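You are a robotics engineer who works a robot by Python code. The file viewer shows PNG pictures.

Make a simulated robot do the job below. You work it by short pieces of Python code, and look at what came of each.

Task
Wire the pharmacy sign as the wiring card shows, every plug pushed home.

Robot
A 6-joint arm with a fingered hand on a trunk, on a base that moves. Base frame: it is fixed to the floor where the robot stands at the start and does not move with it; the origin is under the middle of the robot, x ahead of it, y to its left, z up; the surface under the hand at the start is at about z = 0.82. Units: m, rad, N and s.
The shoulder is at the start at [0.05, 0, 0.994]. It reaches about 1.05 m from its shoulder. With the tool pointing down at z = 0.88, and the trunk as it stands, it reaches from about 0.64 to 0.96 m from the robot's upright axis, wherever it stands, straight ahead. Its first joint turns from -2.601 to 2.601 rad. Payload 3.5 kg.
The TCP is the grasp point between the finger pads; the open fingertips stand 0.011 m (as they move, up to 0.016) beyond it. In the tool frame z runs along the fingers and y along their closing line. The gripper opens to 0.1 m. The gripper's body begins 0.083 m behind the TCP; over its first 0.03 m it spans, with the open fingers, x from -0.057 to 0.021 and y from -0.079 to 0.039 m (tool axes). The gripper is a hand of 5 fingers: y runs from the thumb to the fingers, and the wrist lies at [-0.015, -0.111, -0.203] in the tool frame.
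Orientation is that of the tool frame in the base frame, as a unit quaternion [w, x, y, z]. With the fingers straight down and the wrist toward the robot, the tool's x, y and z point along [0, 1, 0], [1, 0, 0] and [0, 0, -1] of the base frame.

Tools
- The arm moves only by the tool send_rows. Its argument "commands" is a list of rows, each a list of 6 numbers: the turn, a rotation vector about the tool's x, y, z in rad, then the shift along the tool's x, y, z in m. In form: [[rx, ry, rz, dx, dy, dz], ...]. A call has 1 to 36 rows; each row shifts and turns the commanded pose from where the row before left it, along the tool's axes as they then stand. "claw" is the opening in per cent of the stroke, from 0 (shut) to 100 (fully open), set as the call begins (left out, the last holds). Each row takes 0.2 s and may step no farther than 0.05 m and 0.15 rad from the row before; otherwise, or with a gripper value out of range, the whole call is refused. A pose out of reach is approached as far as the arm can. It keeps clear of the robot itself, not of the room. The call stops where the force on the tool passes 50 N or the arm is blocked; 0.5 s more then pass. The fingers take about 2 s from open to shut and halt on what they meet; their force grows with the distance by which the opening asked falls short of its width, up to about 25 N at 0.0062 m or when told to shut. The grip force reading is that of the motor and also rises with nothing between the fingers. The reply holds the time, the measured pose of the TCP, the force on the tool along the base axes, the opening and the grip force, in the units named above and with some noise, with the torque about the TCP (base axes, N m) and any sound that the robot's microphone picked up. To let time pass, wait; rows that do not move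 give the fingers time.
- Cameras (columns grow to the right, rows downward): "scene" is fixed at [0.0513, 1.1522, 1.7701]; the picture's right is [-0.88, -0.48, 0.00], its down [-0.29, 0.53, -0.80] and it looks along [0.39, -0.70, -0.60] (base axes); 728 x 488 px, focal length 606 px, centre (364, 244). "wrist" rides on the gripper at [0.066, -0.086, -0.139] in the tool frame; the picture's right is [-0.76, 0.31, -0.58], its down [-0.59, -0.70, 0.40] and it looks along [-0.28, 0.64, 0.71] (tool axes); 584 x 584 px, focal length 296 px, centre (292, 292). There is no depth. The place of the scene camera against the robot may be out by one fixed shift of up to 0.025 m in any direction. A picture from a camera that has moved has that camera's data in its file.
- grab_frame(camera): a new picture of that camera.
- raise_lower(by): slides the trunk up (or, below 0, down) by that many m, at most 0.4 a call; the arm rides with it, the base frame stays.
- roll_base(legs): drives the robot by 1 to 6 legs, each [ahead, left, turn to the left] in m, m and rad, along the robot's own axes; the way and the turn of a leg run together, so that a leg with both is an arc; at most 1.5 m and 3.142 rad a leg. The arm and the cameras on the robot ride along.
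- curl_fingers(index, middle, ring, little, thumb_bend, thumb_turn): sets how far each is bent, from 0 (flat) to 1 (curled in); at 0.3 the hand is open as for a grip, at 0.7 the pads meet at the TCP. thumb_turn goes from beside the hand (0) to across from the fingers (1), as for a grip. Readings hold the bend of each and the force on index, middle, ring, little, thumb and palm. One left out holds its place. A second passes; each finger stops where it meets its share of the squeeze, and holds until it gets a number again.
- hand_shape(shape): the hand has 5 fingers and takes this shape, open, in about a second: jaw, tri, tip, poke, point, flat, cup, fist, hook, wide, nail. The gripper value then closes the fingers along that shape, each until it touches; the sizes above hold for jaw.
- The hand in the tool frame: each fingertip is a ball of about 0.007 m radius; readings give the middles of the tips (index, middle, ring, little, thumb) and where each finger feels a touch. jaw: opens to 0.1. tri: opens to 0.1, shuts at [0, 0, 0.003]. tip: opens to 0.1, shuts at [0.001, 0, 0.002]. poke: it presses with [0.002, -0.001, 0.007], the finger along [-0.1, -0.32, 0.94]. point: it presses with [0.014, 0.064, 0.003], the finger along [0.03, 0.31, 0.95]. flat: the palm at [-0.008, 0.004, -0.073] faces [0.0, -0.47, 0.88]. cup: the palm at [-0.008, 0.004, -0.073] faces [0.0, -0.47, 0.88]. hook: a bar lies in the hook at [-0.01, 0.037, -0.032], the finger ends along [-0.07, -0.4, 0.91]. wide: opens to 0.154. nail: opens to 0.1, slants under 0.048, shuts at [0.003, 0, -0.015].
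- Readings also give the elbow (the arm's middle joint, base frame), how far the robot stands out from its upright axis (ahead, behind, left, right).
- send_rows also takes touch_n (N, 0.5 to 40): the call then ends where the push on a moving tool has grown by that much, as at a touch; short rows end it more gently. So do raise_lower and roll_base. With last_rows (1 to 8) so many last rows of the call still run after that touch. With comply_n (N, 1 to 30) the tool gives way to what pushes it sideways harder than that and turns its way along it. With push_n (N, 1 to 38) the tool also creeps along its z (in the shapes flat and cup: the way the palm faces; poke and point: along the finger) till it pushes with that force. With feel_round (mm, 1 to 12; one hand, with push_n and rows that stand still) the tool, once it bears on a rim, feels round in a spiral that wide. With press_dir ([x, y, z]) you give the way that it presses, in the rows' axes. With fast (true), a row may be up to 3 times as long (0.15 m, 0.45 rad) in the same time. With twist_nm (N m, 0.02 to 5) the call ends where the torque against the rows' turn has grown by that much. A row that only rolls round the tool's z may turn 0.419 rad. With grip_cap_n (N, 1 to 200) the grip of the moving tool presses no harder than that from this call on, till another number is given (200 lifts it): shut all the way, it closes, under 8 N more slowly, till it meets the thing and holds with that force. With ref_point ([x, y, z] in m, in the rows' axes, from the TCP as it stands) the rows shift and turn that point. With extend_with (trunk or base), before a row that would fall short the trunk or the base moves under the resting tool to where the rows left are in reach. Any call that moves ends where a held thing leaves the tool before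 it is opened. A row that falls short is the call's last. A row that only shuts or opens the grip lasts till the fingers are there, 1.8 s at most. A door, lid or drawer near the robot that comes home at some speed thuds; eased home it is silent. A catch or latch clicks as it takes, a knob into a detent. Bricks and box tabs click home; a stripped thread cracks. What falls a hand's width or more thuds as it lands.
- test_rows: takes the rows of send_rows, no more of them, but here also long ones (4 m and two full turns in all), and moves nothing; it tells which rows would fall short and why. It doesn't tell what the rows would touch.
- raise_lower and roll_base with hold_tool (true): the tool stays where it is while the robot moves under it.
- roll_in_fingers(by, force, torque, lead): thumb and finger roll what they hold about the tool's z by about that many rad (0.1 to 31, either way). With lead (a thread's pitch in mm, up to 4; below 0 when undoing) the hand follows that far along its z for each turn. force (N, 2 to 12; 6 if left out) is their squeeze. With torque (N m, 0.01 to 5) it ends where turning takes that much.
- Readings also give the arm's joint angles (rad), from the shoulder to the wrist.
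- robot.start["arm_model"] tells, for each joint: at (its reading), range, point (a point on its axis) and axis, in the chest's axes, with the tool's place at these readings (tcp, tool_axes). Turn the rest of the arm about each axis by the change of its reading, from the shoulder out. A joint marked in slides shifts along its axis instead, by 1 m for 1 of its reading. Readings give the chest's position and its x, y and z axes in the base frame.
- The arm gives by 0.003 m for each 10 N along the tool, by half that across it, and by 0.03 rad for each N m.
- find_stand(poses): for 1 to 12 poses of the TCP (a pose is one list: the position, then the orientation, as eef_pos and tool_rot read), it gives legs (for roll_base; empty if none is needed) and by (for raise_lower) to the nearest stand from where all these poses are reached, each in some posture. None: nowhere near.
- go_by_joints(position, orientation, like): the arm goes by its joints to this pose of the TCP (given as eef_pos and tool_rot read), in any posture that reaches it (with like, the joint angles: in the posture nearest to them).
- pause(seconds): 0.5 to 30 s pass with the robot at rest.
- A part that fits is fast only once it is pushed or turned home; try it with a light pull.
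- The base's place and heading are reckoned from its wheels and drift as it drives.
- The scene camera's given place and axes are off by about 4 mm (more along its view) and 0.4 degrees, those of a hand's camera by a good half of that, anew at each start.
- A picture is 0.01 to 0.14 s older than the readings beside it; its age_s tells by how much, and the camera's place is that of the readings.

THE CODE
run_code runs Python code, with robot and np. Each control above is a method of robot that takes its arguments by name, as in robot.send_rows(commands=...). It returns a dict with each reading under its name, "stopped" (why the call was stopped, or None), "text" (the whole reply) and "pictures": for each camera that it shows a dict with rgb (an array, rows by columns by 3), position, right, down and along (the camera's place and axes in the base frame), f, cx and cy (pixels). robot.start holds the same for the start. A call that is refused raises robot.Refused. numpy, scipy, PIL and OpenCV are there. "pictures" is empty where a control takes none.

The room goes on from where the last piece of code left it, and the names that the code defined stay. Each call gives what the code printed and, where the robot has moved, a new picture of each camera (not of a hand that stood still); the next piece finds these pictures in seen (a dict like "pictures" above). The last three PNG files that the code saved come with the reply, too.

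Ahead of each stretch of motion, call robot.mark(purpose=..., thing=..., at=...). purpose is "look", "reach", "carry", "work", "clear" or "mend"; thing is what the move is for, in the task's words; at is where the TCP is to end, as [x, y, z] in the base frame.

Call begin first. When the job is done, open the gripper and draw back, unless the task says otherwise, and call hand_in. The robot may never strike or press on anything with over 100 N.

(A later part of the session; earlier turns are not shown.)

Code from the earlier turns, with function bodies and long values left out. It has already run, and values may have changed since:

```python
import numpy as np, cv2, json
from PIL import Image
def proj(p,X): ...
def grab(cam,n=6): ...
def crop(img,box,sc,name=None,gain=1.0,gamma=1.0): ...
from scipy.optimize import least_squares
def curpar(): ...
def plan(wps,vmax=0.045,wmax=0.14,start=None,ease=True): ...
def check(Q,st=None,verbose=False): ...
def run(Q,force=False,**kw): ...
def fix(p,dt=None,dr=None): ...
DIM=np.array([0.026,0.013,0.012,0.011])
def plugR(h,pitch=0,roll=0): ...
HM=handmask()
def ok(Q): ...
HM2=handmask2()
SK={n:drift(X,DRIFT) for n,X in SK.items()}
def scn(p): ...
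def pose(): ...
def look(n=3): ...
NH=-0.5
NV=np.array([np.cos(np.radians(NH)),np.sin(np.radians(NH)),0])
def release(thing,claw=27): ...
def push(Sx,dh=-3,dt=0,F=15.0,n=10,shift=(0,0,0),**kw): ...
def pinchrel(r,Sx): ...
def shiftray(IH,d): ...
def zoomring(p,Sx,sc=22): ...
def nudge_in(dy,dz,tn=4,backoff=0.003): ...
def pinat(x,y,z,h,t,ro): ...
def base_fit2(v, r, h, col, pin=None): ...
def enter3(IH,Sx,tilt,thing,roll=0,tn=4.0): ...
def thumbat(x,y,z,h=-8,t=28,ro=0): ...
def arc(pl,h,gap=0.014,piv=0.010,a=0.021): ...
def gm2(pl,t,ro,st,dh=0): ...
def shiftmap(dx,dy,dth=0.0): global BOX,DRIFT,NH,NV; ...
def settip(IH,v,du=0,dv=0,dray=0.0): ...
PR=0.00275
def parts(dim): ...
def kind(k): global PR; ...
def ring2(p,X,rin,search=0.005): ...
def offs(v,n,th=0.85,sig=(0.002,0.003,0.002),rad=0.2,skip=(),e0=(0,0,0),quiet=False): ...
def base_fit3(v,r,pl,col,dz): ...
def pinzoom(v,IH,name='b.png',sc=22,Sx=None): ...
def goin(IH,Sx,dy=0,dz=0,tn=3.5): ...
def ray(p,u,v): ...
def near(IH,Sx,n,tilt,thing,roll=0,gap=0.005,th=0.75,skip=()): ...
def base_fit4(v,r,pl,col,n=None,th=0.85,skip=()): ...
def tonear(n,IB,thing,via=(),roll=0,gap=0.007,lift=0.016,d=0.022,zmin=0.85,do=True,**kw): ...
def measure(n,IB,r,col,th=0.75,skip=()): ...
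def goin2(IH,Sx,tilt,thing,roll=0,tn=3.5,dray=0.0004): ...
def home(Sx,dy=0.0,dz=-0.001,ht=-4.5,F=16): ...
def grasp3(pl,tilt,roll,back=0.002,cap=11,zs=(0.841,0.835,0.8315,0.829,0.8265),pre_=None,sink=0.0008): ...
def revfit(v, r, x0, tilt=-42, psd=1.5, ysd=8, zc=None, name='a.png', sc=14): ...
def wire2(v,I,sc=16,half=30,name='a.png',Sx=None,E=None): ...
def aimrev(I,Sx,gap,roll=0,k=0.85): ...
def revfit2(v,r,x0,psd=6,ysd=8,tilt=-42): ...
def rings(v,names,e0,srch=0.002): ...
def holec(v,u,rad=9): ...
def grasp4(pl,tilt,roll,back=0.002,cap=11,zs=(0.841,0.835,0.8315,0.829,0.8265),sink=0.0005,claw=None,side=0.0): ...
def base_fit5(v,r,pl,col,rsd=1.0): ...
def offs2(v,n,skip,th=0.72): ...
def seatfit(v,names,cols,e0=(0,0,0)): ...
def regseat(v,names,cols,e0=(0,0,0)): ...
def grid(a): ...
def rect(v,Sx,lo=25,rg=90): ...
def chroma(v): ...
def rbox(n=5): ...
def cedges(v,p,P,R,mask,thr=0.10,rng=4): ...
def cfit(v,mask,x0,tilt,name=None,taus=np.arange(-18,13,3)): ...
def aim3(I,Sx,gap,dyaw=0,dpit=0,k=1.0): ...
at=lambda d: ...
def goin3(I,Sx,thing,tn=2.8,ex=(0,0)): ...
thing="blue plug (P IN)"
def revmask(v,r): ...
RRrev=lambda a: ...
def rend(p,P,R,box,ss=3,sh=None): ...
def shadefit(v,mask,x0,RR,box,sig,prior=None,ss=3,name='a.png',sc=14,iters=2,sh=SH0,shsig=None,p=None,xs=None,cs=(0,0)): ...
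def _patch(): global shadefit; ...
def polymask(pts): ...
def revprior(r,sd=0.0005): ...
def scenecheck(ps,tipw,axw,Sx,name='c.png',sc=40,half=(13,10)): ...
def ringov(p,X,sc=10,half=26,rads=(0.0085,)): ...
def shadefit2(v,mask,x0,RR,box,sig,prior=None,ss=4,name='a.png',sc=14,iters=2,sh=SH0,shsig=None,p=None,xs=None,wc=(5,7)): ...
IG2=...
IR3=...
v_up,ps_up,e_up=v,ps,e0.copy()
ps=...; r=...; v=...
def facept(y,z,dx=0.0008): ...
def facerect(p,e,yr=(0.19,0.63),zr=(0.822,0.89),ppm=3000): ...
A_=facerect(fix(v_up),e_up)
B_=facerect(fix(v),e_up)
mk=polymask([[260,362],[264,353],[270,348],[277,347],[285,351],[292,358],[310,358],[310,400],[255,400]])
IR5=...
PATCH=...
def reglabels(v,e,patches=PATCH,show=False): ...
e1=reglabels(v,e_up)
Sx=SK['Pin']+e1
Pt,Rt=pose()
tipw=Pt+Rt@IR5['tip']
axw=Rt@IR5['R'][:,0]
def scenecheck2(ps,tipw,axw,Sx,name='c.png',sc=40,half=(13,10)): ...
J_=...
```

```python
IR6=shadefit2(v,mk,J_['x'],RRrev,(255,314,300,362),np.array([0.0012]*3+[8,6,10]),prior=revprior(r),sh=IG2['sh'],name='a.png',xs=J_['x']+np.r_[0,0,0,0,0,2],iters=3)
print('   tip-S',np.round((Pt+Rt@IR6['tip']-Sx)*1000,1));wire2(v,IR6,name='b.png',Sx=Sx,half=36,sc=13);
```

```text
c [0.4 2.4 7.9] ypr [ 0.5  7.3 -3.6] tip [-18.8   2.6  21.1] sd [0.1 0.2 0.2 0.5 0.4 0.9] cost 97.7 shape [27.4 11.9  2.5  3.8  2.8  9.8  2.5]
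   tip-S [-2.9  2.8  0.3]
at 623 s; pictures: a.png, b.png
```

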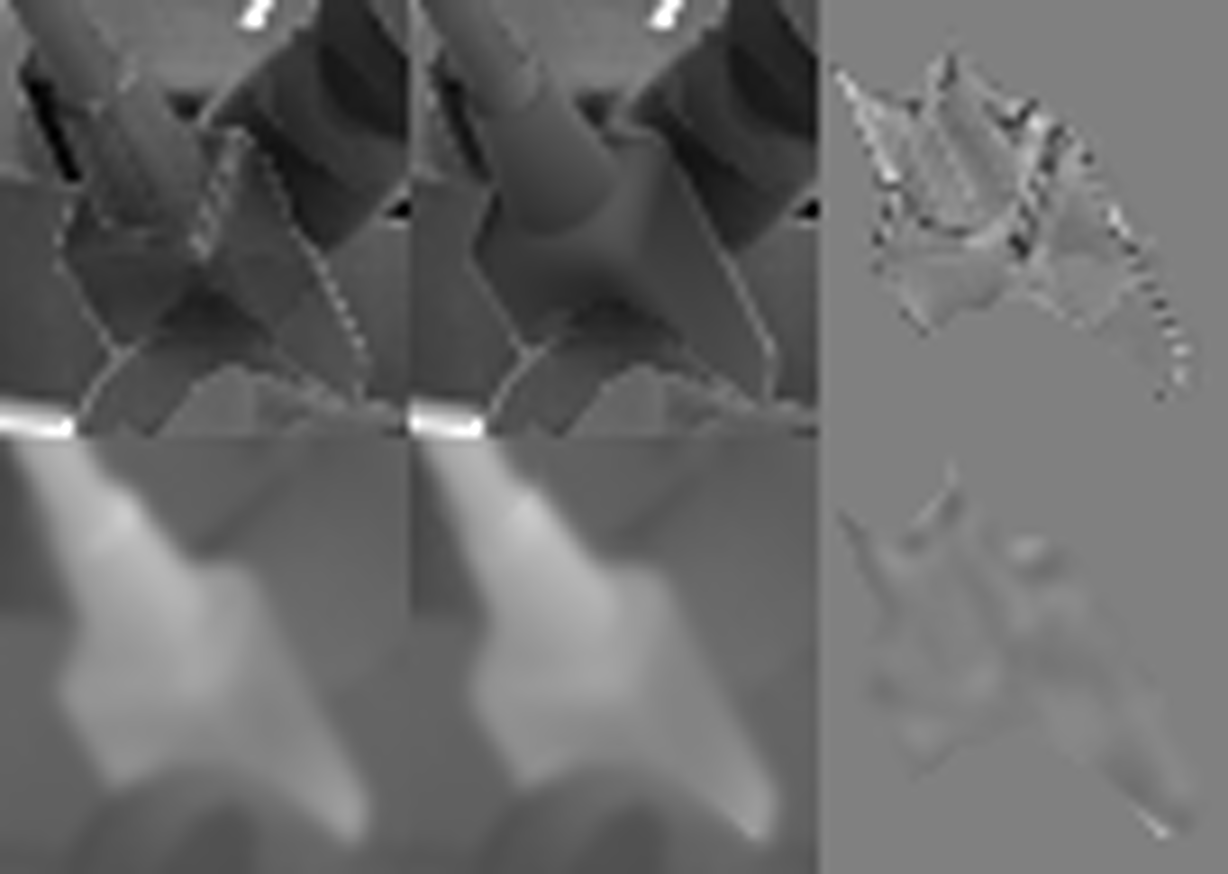

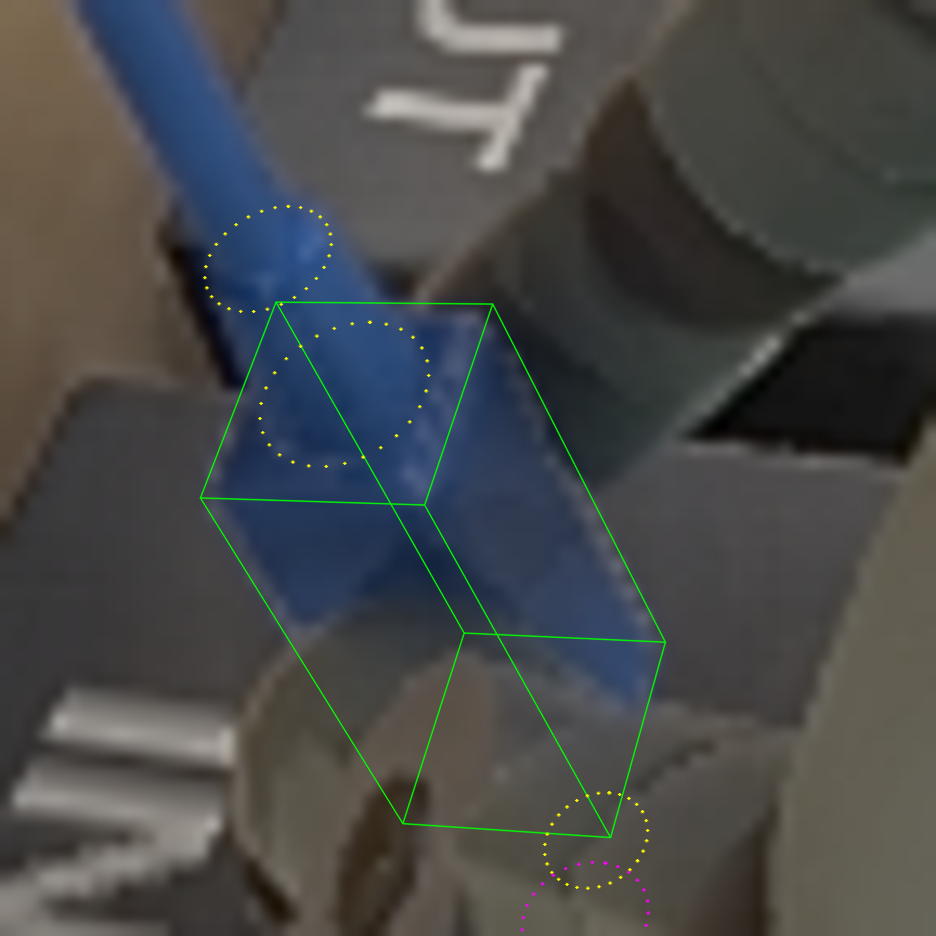

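```python
IE=dict(J_);IE['tip']=Rt.T@(Sx+np.array([-0.0040,0.0018,0.0010])-Pt)
p=curpar();s_=np.r_[0,-0.0018,-0.0010,0,0,0];gap=0.004;at=lambda k:p+s_+np.r_[NV*(gap+k),0,0,0]
robot.mark(purpose="work",thing=thing,at=[float(k) for k in at(DIM[3])[:3]])
v_pre=v
r=run(np.array([at(k) for k in (-0.0035,-0.002,-0.0006,0.0008,0.0024,0.0043,0.0063)]),touch_n=2.8,force=True);print(r['touch'],r['fingertips'][0],r['fingertips'][4])
v=look(20);ps=scn(grab('scene',24))
e2=reglabels(v,e1);Sx=SK['Pin']+e2
IR7=shadefit2(v,mk,J_['x'],RRrev,(255,314,300,362),np.array([0.0008]*3+[8,6,10]),prior=revprior(r),sh=IG2['sh'],name='a.png')
Pt,Rt=pose();tipw=Pt+Rt@IR7['tip'];axw=Rt@IR7['R'][:,0];print('tip-S',np.round((tipw-Sx)*1000,1),axw,'rigid',np.round((Pt+Rt@IE['tip']-Sx)*1000,1))
scenecheck2(ps,tipw,axw,Sx);wire2(v,IR7,name='b.png',Sx=Sx,half=36,sc=13);
```

```text
rows 7 margin 0.376 joint 6 row 0 clear (0.0115, 'letters', 6) row 6 max joint step 0.00
t 624.8 stop: stopped in row 7: the force on the tool changed by as much as was asked; the commanded pose now lies on the row's line, as far along as the tool got | pose [0.6501 0.3289 0.8696] [182.6 -38.2  -0.3] F [-0.1, 1.2, 0.1] gap 0.0181 grip 7.0 ff 6.8 6.3 {}
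[[0.0003, 0.0077, 0.003], None, None, None, [0.0008, -0.0037, 0.0017]] [0.0012, 0.0121, 0.0031] [0.0009, -0.0103, 0.0016]
e [ 0.7 -0.3  1.9] [(np.float64(0.332), 0.97), (np.float64(0.282), 0.97), (np.float64(0.391), 0.95), (np.float64(0.469), 0.74), (np.float64(0.494), 0.92), (np.float64(0.24), 0.99), (np.float64(0.497), 0.99), (np.float64(0.54), 0.98), (np.float64(0.451), 0.91), (np.float64(0.602), 0.97)] [ 0.  -0.1 -0.2 -0.2  0.  -0.1 -0.1  0.2  0.2  0.1 -0.5 -0.1  0.2  0.1  0.3  0.1  0.2  0.1  0.2  0.3]
c [0.9 2.5 6.9] ypr [-2.1  7.1 -4. ] tip [-18.2   1.6  20.3] sd [0.1 0.1 0.2 0.5 0.4 0.7] cost 107.7 shape [27.4 11.9  2.5  3.8  2.8  9.8  2.5]
tip-S [ 3.2  0.  -0.1] [0.9982 0.009  0.0598] rigid [ 3.  -0.   0.2]
at 625 s; pictures: scene, wrist, a.png, c.png, b.png
```

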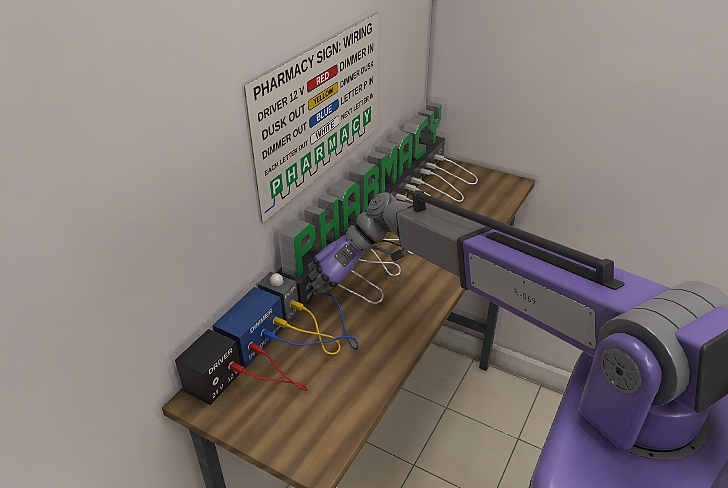

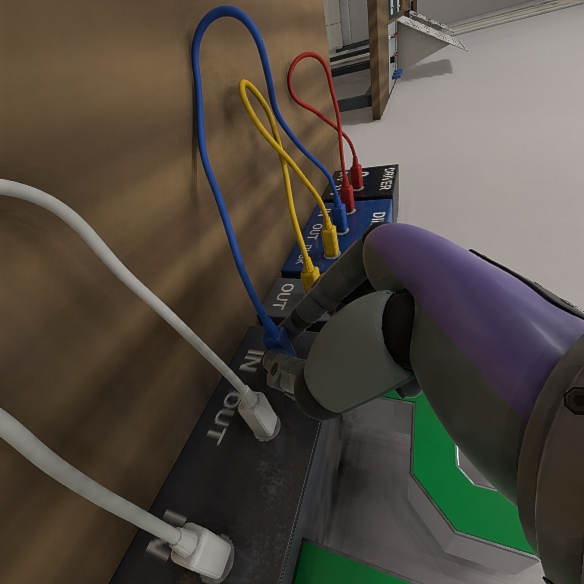

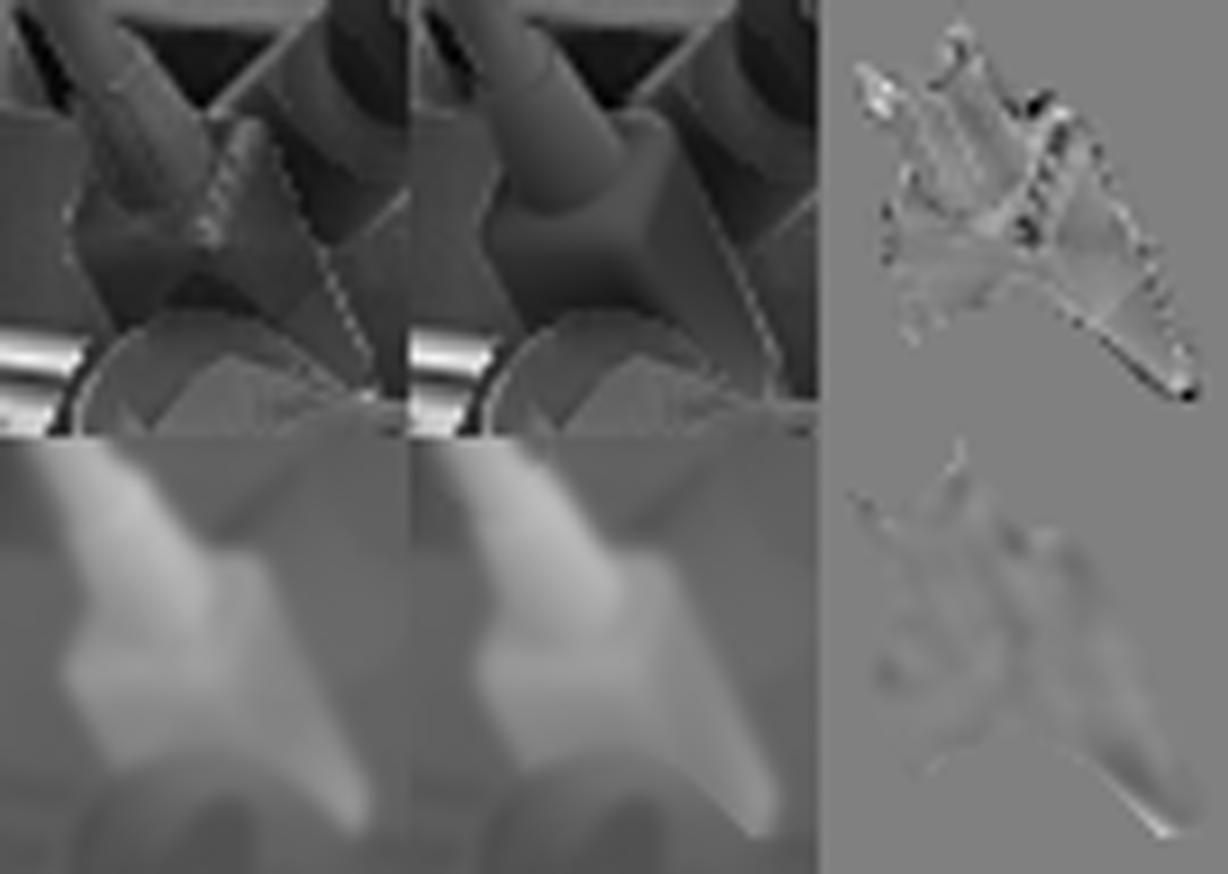

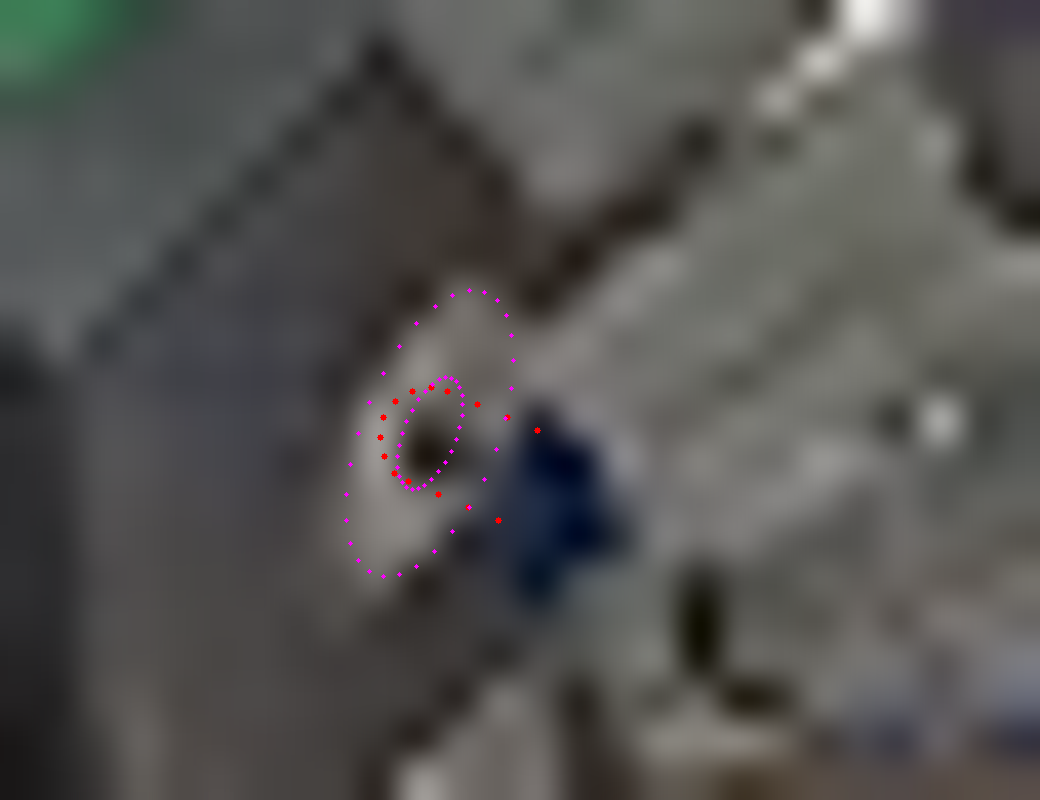

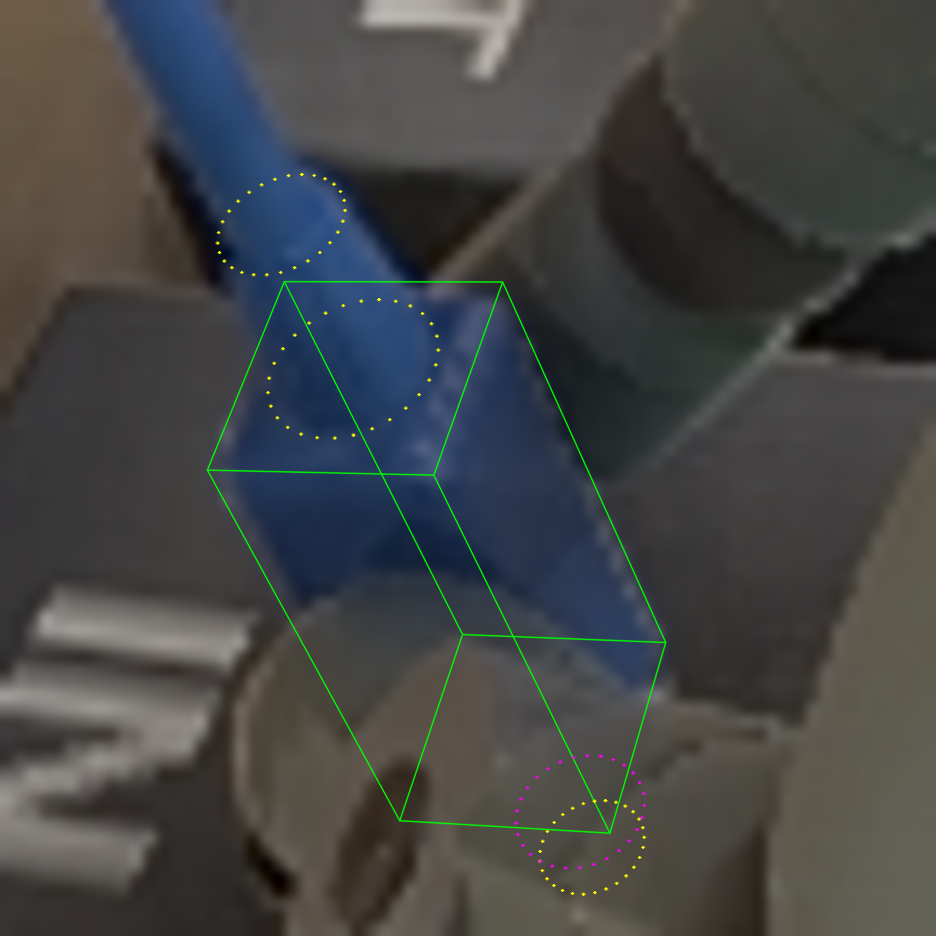

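```python
r,v=push(Sx,dh=0,shift=(0,-0.001,0.0),F=16,grip_cap_n=22,claw=0);m=pinchrel(r,Sx);print(r['touch'],r['fingertips'][0],r['fingertips'][4])
crop(v['rgb'],(220,280,340,430),7,name='b.png',gamma=0.75,gain=1.1)
ps=scn(grab('scene',16));crop(ps['rgb'],(295,262,350,305),20,name='c.png',gamma=0.7,gain=1.2);
```

```text
rows 10 margin 0.382 joint 6 row 2 clear (0.0134, 'letters', 6) row 0 max joint step 0.00
t 627.0 stop: None | pose [0.6602 0.3294 0.8712] [182.8 -38.1  -0.3] F [-11.2, 0.8, 1.8] gap 0.0082 grip 21.7 ff 22.1 21.9 {'mean force': [-8.94, 1.36, 0.92], 'heard': 'snap'}
pinch-socket mm [-16.2   0.1   1.7]
[[0.002, 0.0098, 0.0034], None, None, None, [0.0012, -0.0032, 0.0007]] [0.0024, 0.0127, 0.0035] [0.0021, -0.0078, 0.0007]
at 627 s; pictures: scene, wrist, b.png, c.png
```

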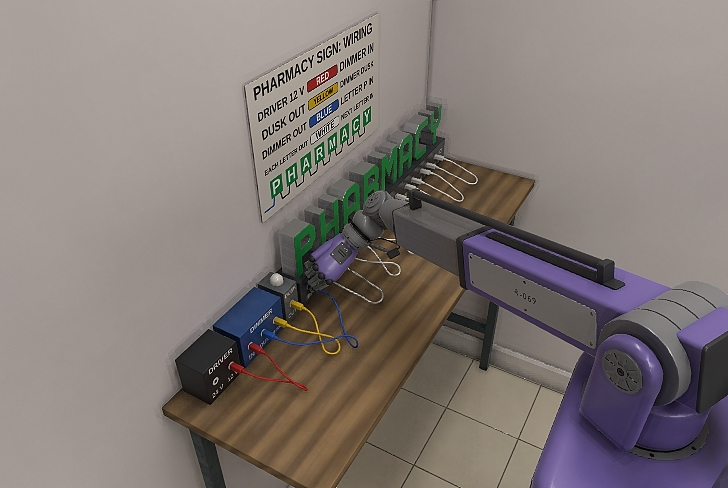

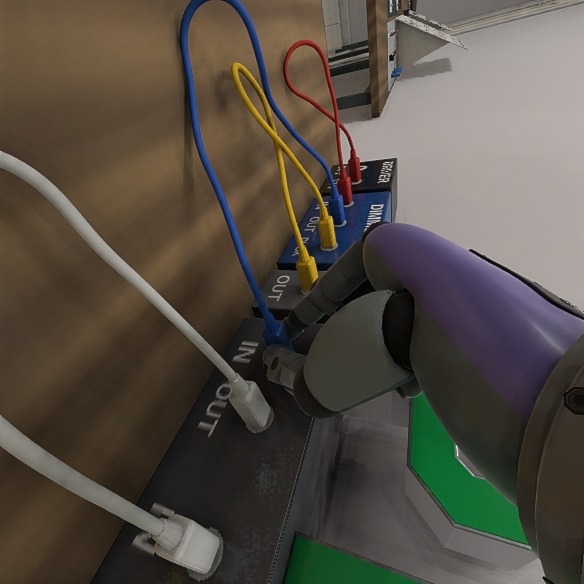

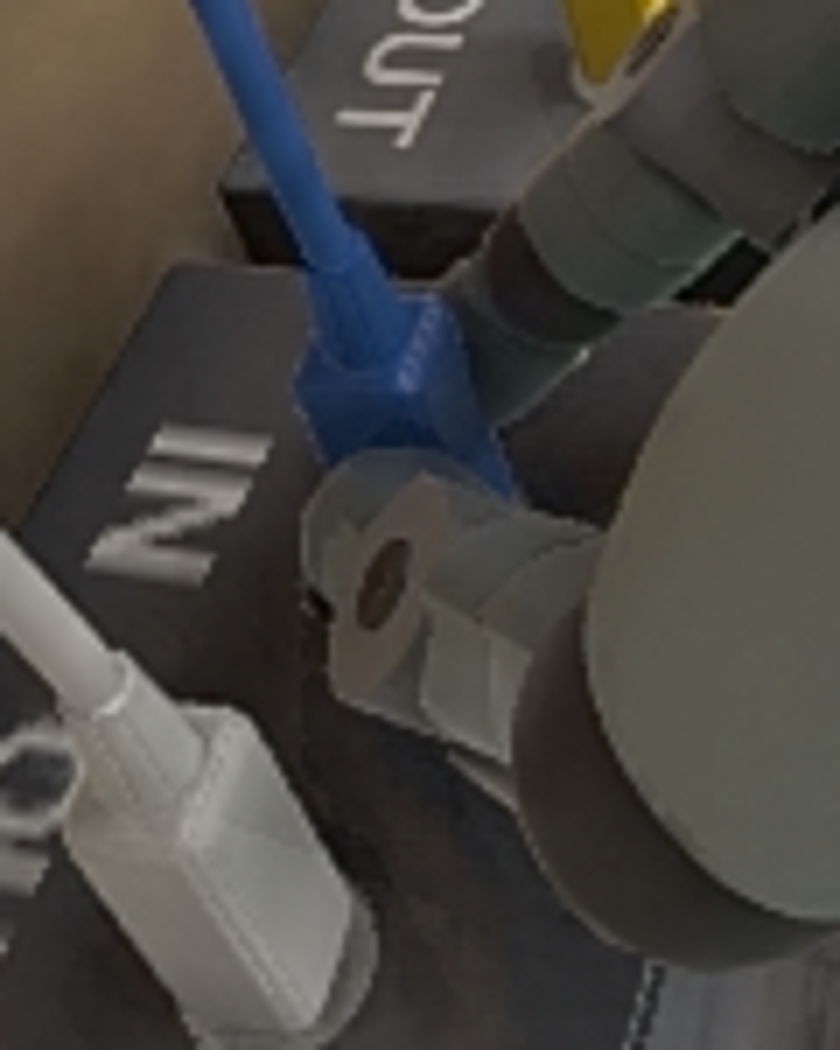

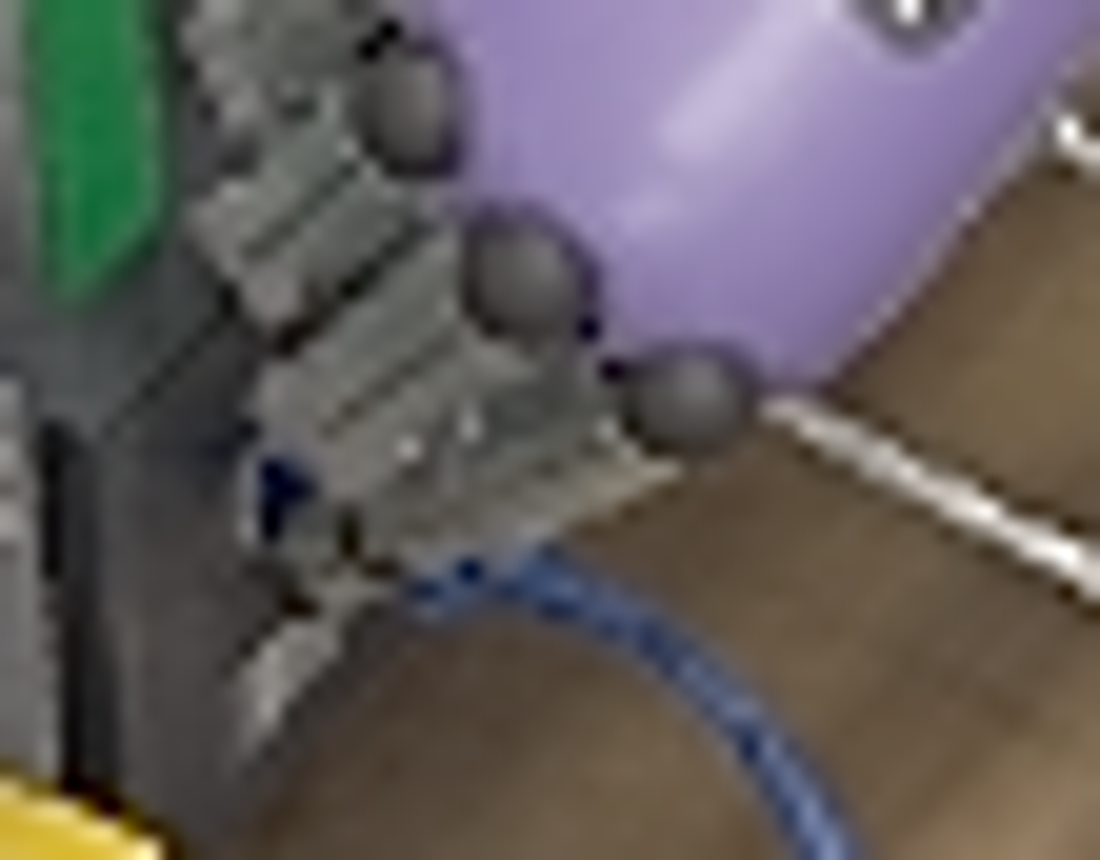

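```python
r=release(thing)
v=look(16);e3=reglabels(v,e2)
crop(v['rgb'],(190,300,330,480),6,name='b.png',gamma=0.75,gain=1.1)
pw=fix(v);C=SK['Pin']+e3-NV*(DIM[0]/2)
IS=shadefit2(v,np.zeros((584,584),bool)|HM|HM2,np.r_[C,NH,0,0],lambda a:plugR(*a),tuple(int(k) for k in np.r_[proj(pw,C)-[24,30],proj(pw,C)+[20,22]]),np.array([0.003,0.0004,0.0004,1.5,1.5,20]),p=pw,sh=IG2['sh'],name='a.png')
print('front face - ring mm',np.round((IS['x'][:3]+IS['R'][:,0]*DIM[0]/2-SK['Pin']-e3)*1000,1))
```

```text
t 629.8 stop: None | pose [0.6513 0.328  0.8923] [182.8 -38.1  -0.3] F [0.1, 0.3, -0.1] gap 0.0252 grip 0.0 ff 0.0 0.0 {}
e [-0.9 -0.3 -0.3] [(np.float64(0.332), 0.97), (np.float64(0.282), 0.96), (np.float64(0.391), 0.94), (np.float64(0.469), 0.9), (np.float64(0.494), 0.8), (np.float64(0.24), 0.77), (np.float64(0.497), 0.98), (np.float64(0.54), 0.97), (np.float64(0.451), 0.93), (np.float64(0.602), 0.97)] [-0.1 -0.2 -0.5 -0.4 -0.  -0.1  0.2  0.2  0.5  0.1 -0.9 -0.1  0.3  0.2  0.2  0.4  0.3  0.1  0.5  0.4]
c [660.  330.7 864.1] ypr [ 0.2 -0.6 -2.7] tip [683.3 330.8 863.9] sd [0.2 0.1 0.1 0.3 0.4 0.8] cost 84.4 shape [27.4 11.9  2.5  3.8  2.8  9.8  2.5]
front face - ring mm [0.3 0.1 0.1]
at 630 s; pictures: scene, wrist, b.png, a.png
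```

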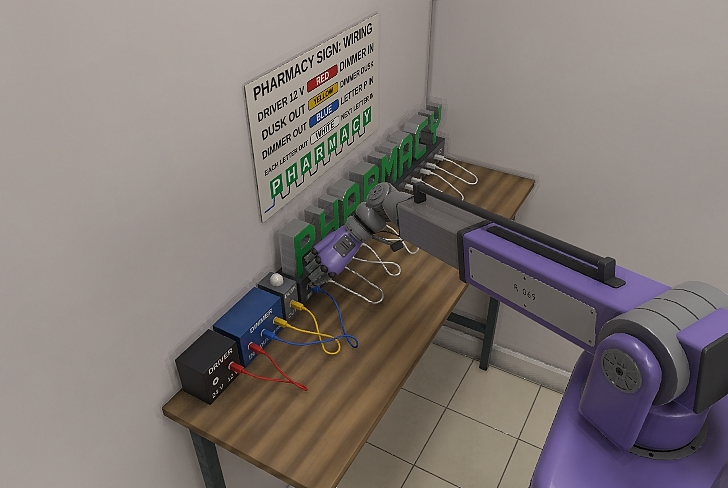

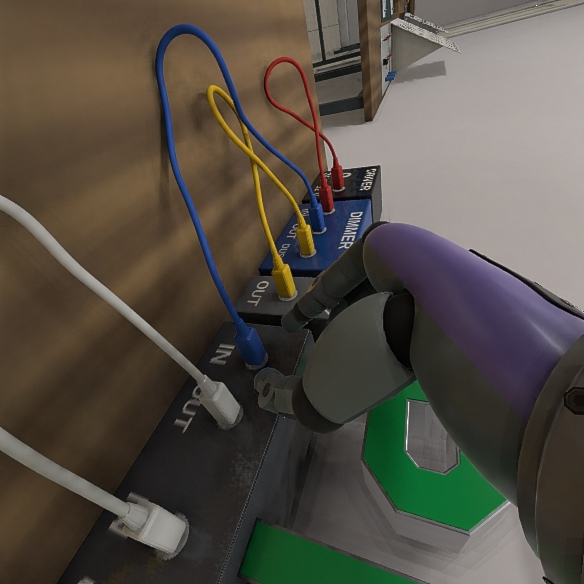

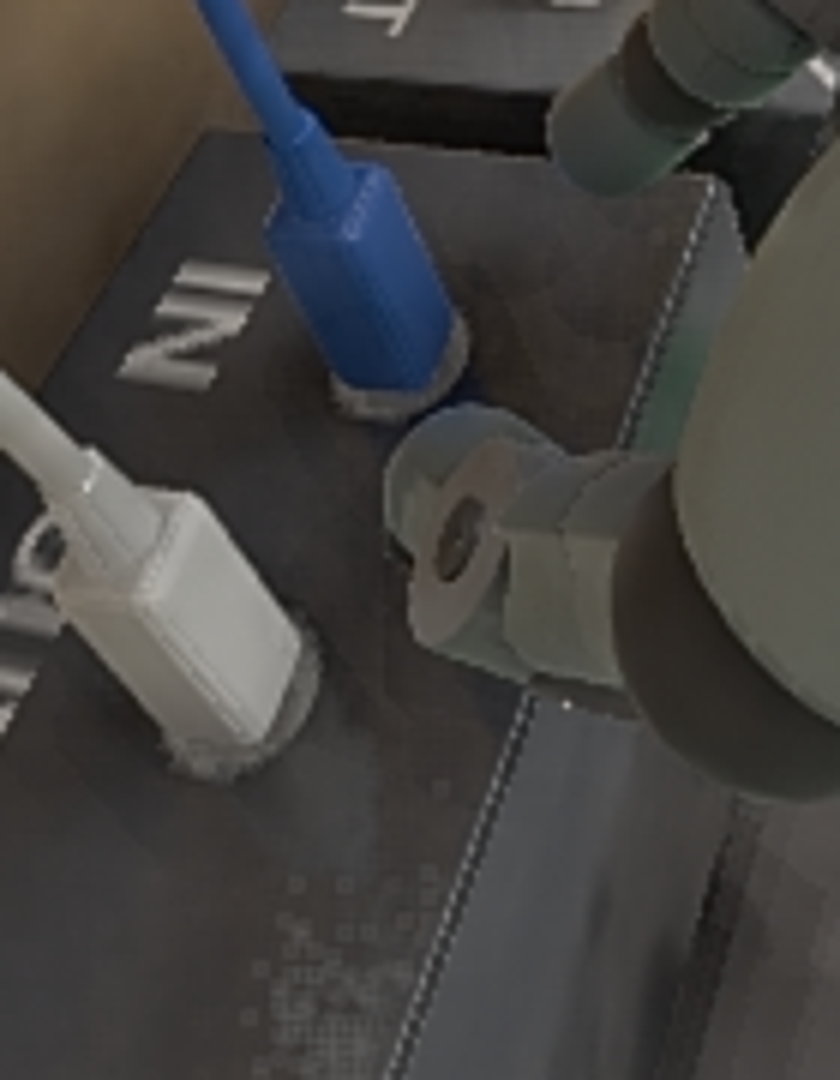

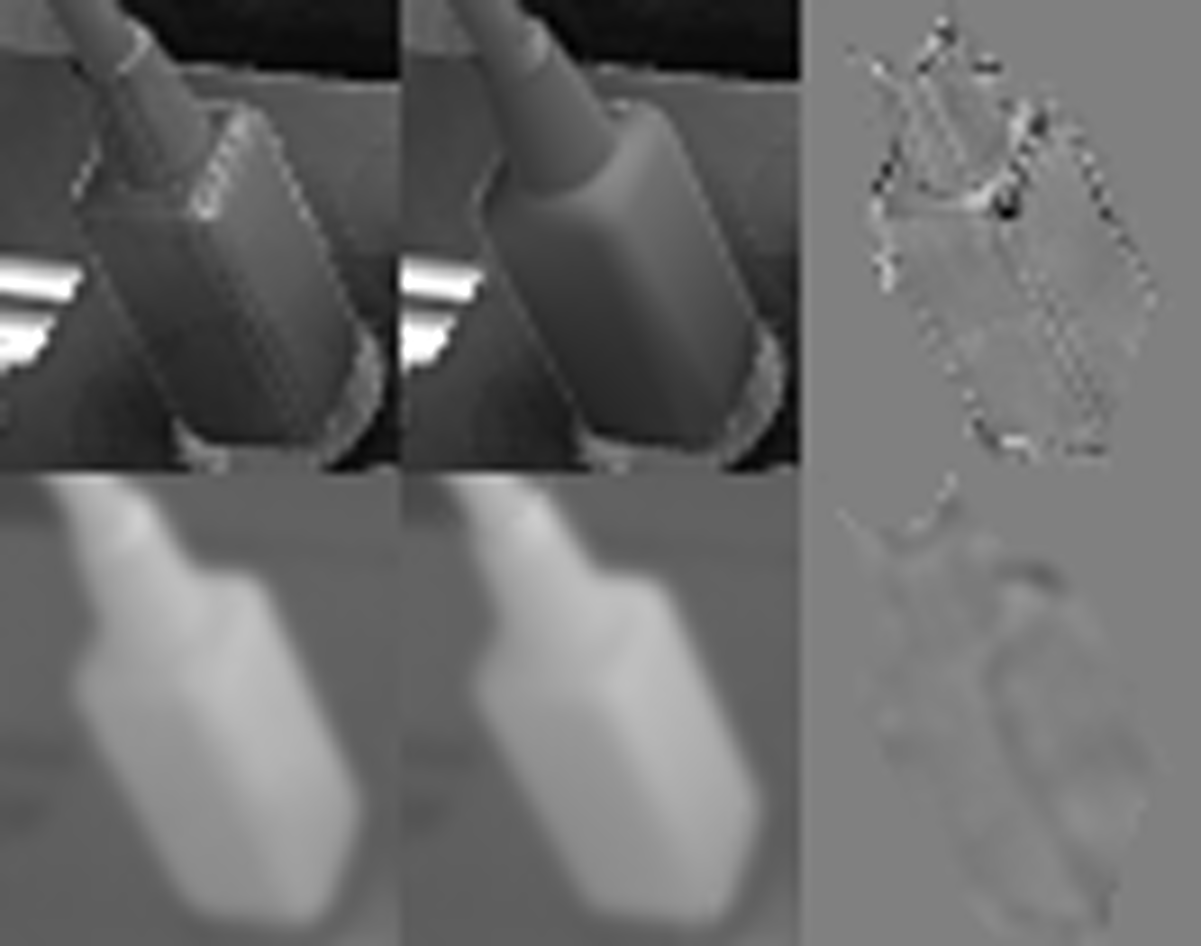

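```python
p=curpar();end=np.array([0.555,0.315,1.00,p[3],-30,0])
Q=plan([p+np.r_[-0.025,0,0.03,0,1,0],end],vmax=0.03)
if check(Q) and ok(Q):
    robot.mark(purpose="clear",thing=thing,at=[float(k) for k in end[:3]]);r=run(Q,force=True,claw=100)
    v=look(16);ps=scn(grab('scene',24))
    crop(ps['rgb'],(165,120,500,420),4,name='a.png',gamma=0.8)
    Image.fromarray(np.rot90(np.array(crop(v['rgb'],(0,0,584,584),2,gamma=0.8)))).save('b.png')
```

```text
rows 7 margin 0.423 joint 6 row 0 clear (0.0225, 'letters', 6) row 0 max joint step 0.05
rows 7 margin 0.423 joint 6 row 0 clear (0.0225, 'letters', 6) row 0 max joint step 0.05
t 631.9 stop: None | pose [0.5552 0.3165 1.    ] [182.6 -29.8  -0. ] F [0.2, 0.7, 0.9] gap 0.0994 grip 0.1 ff 0.0 0.0 {}
at 632 s; pictures: scene, wrist, a.png, b.png
```

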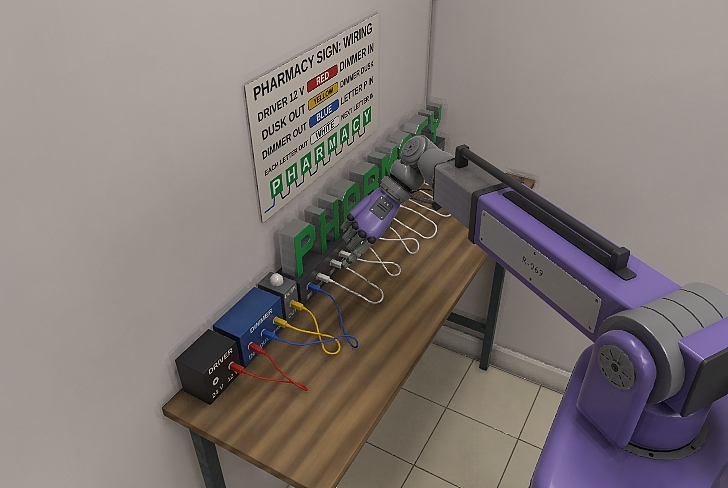

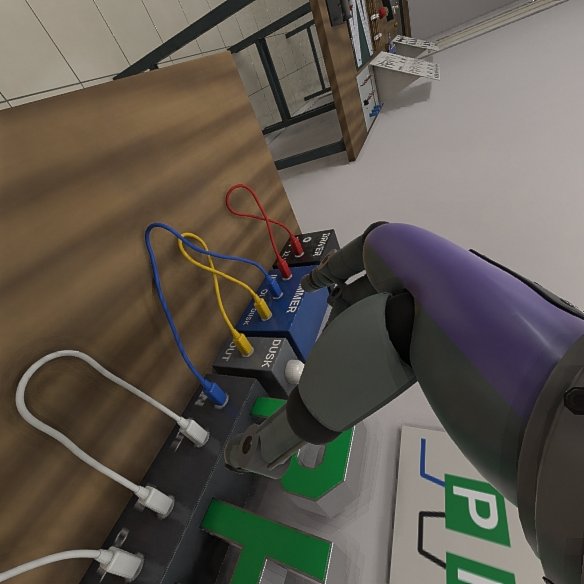

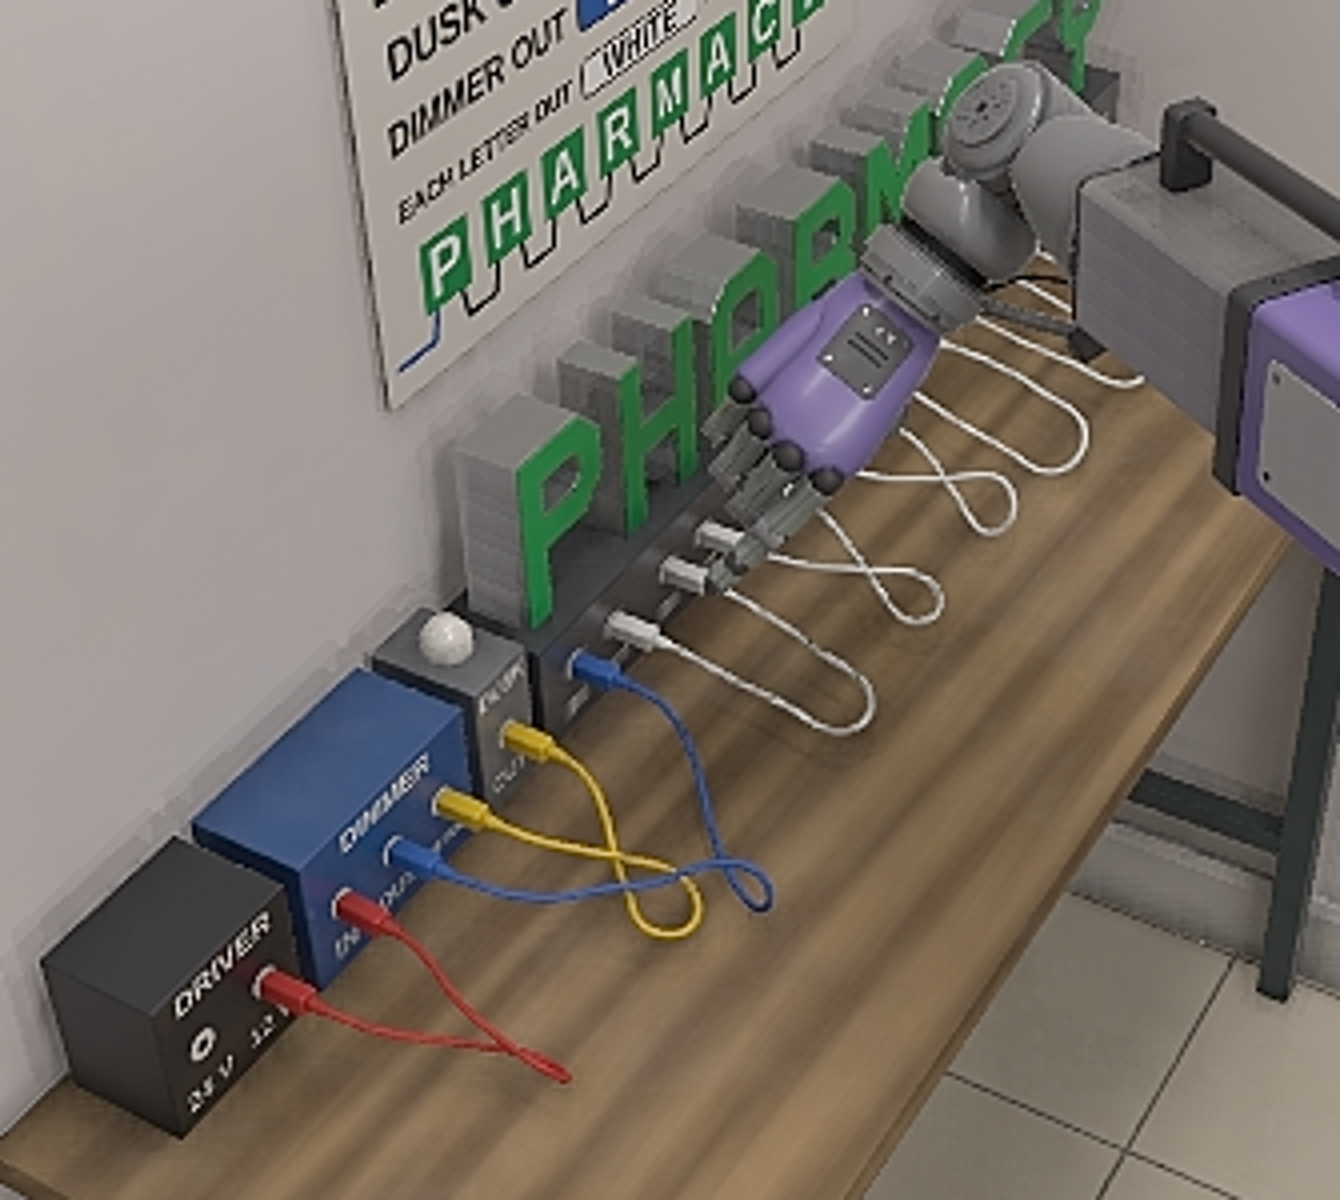

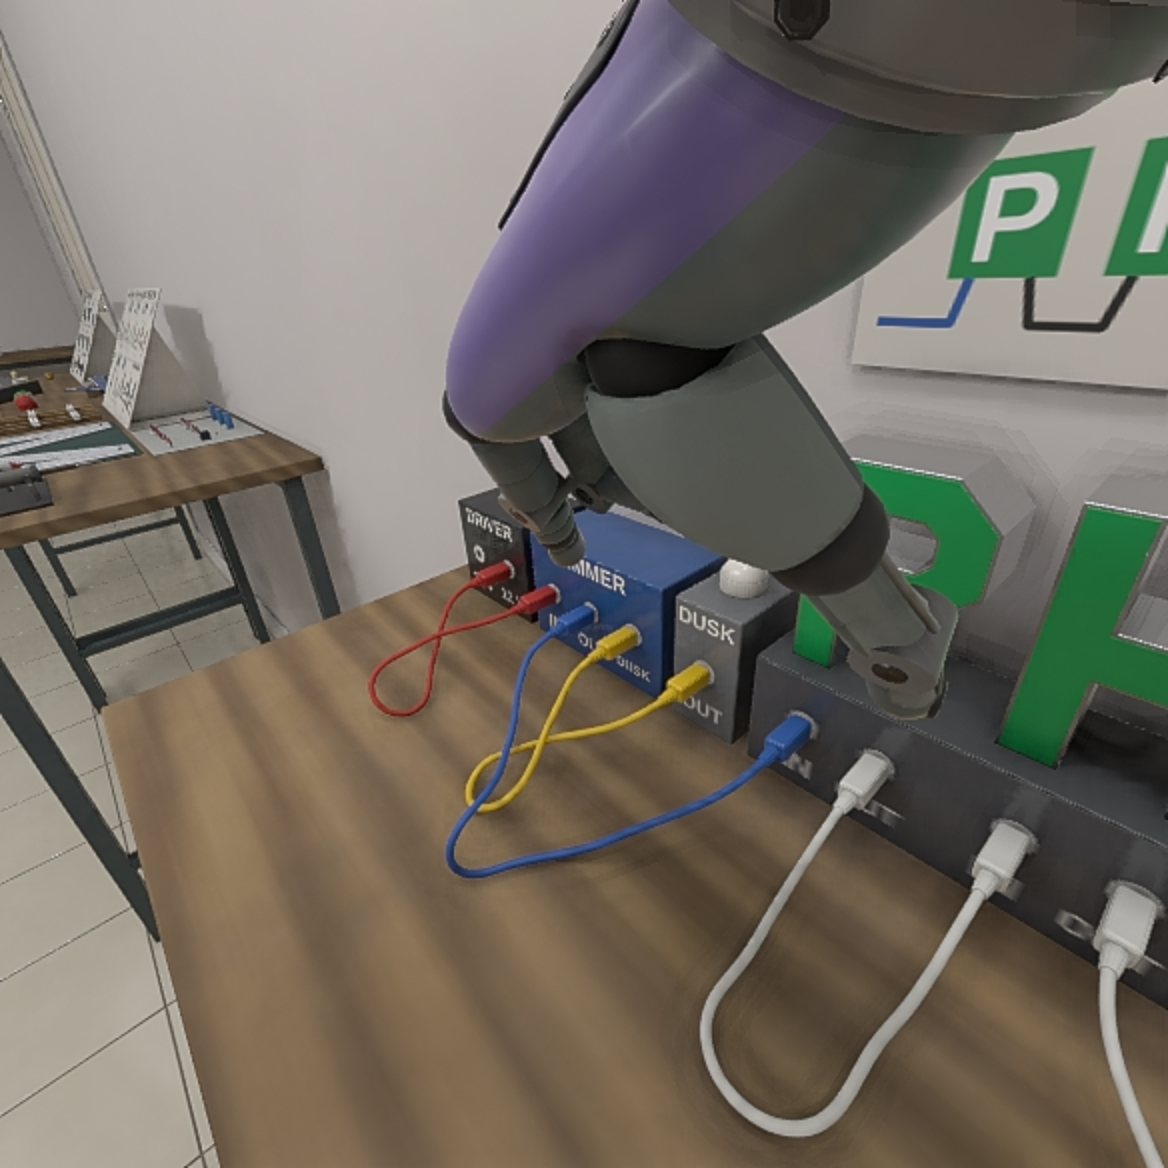

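Request:
hand_in()

```text
Handed in.
```

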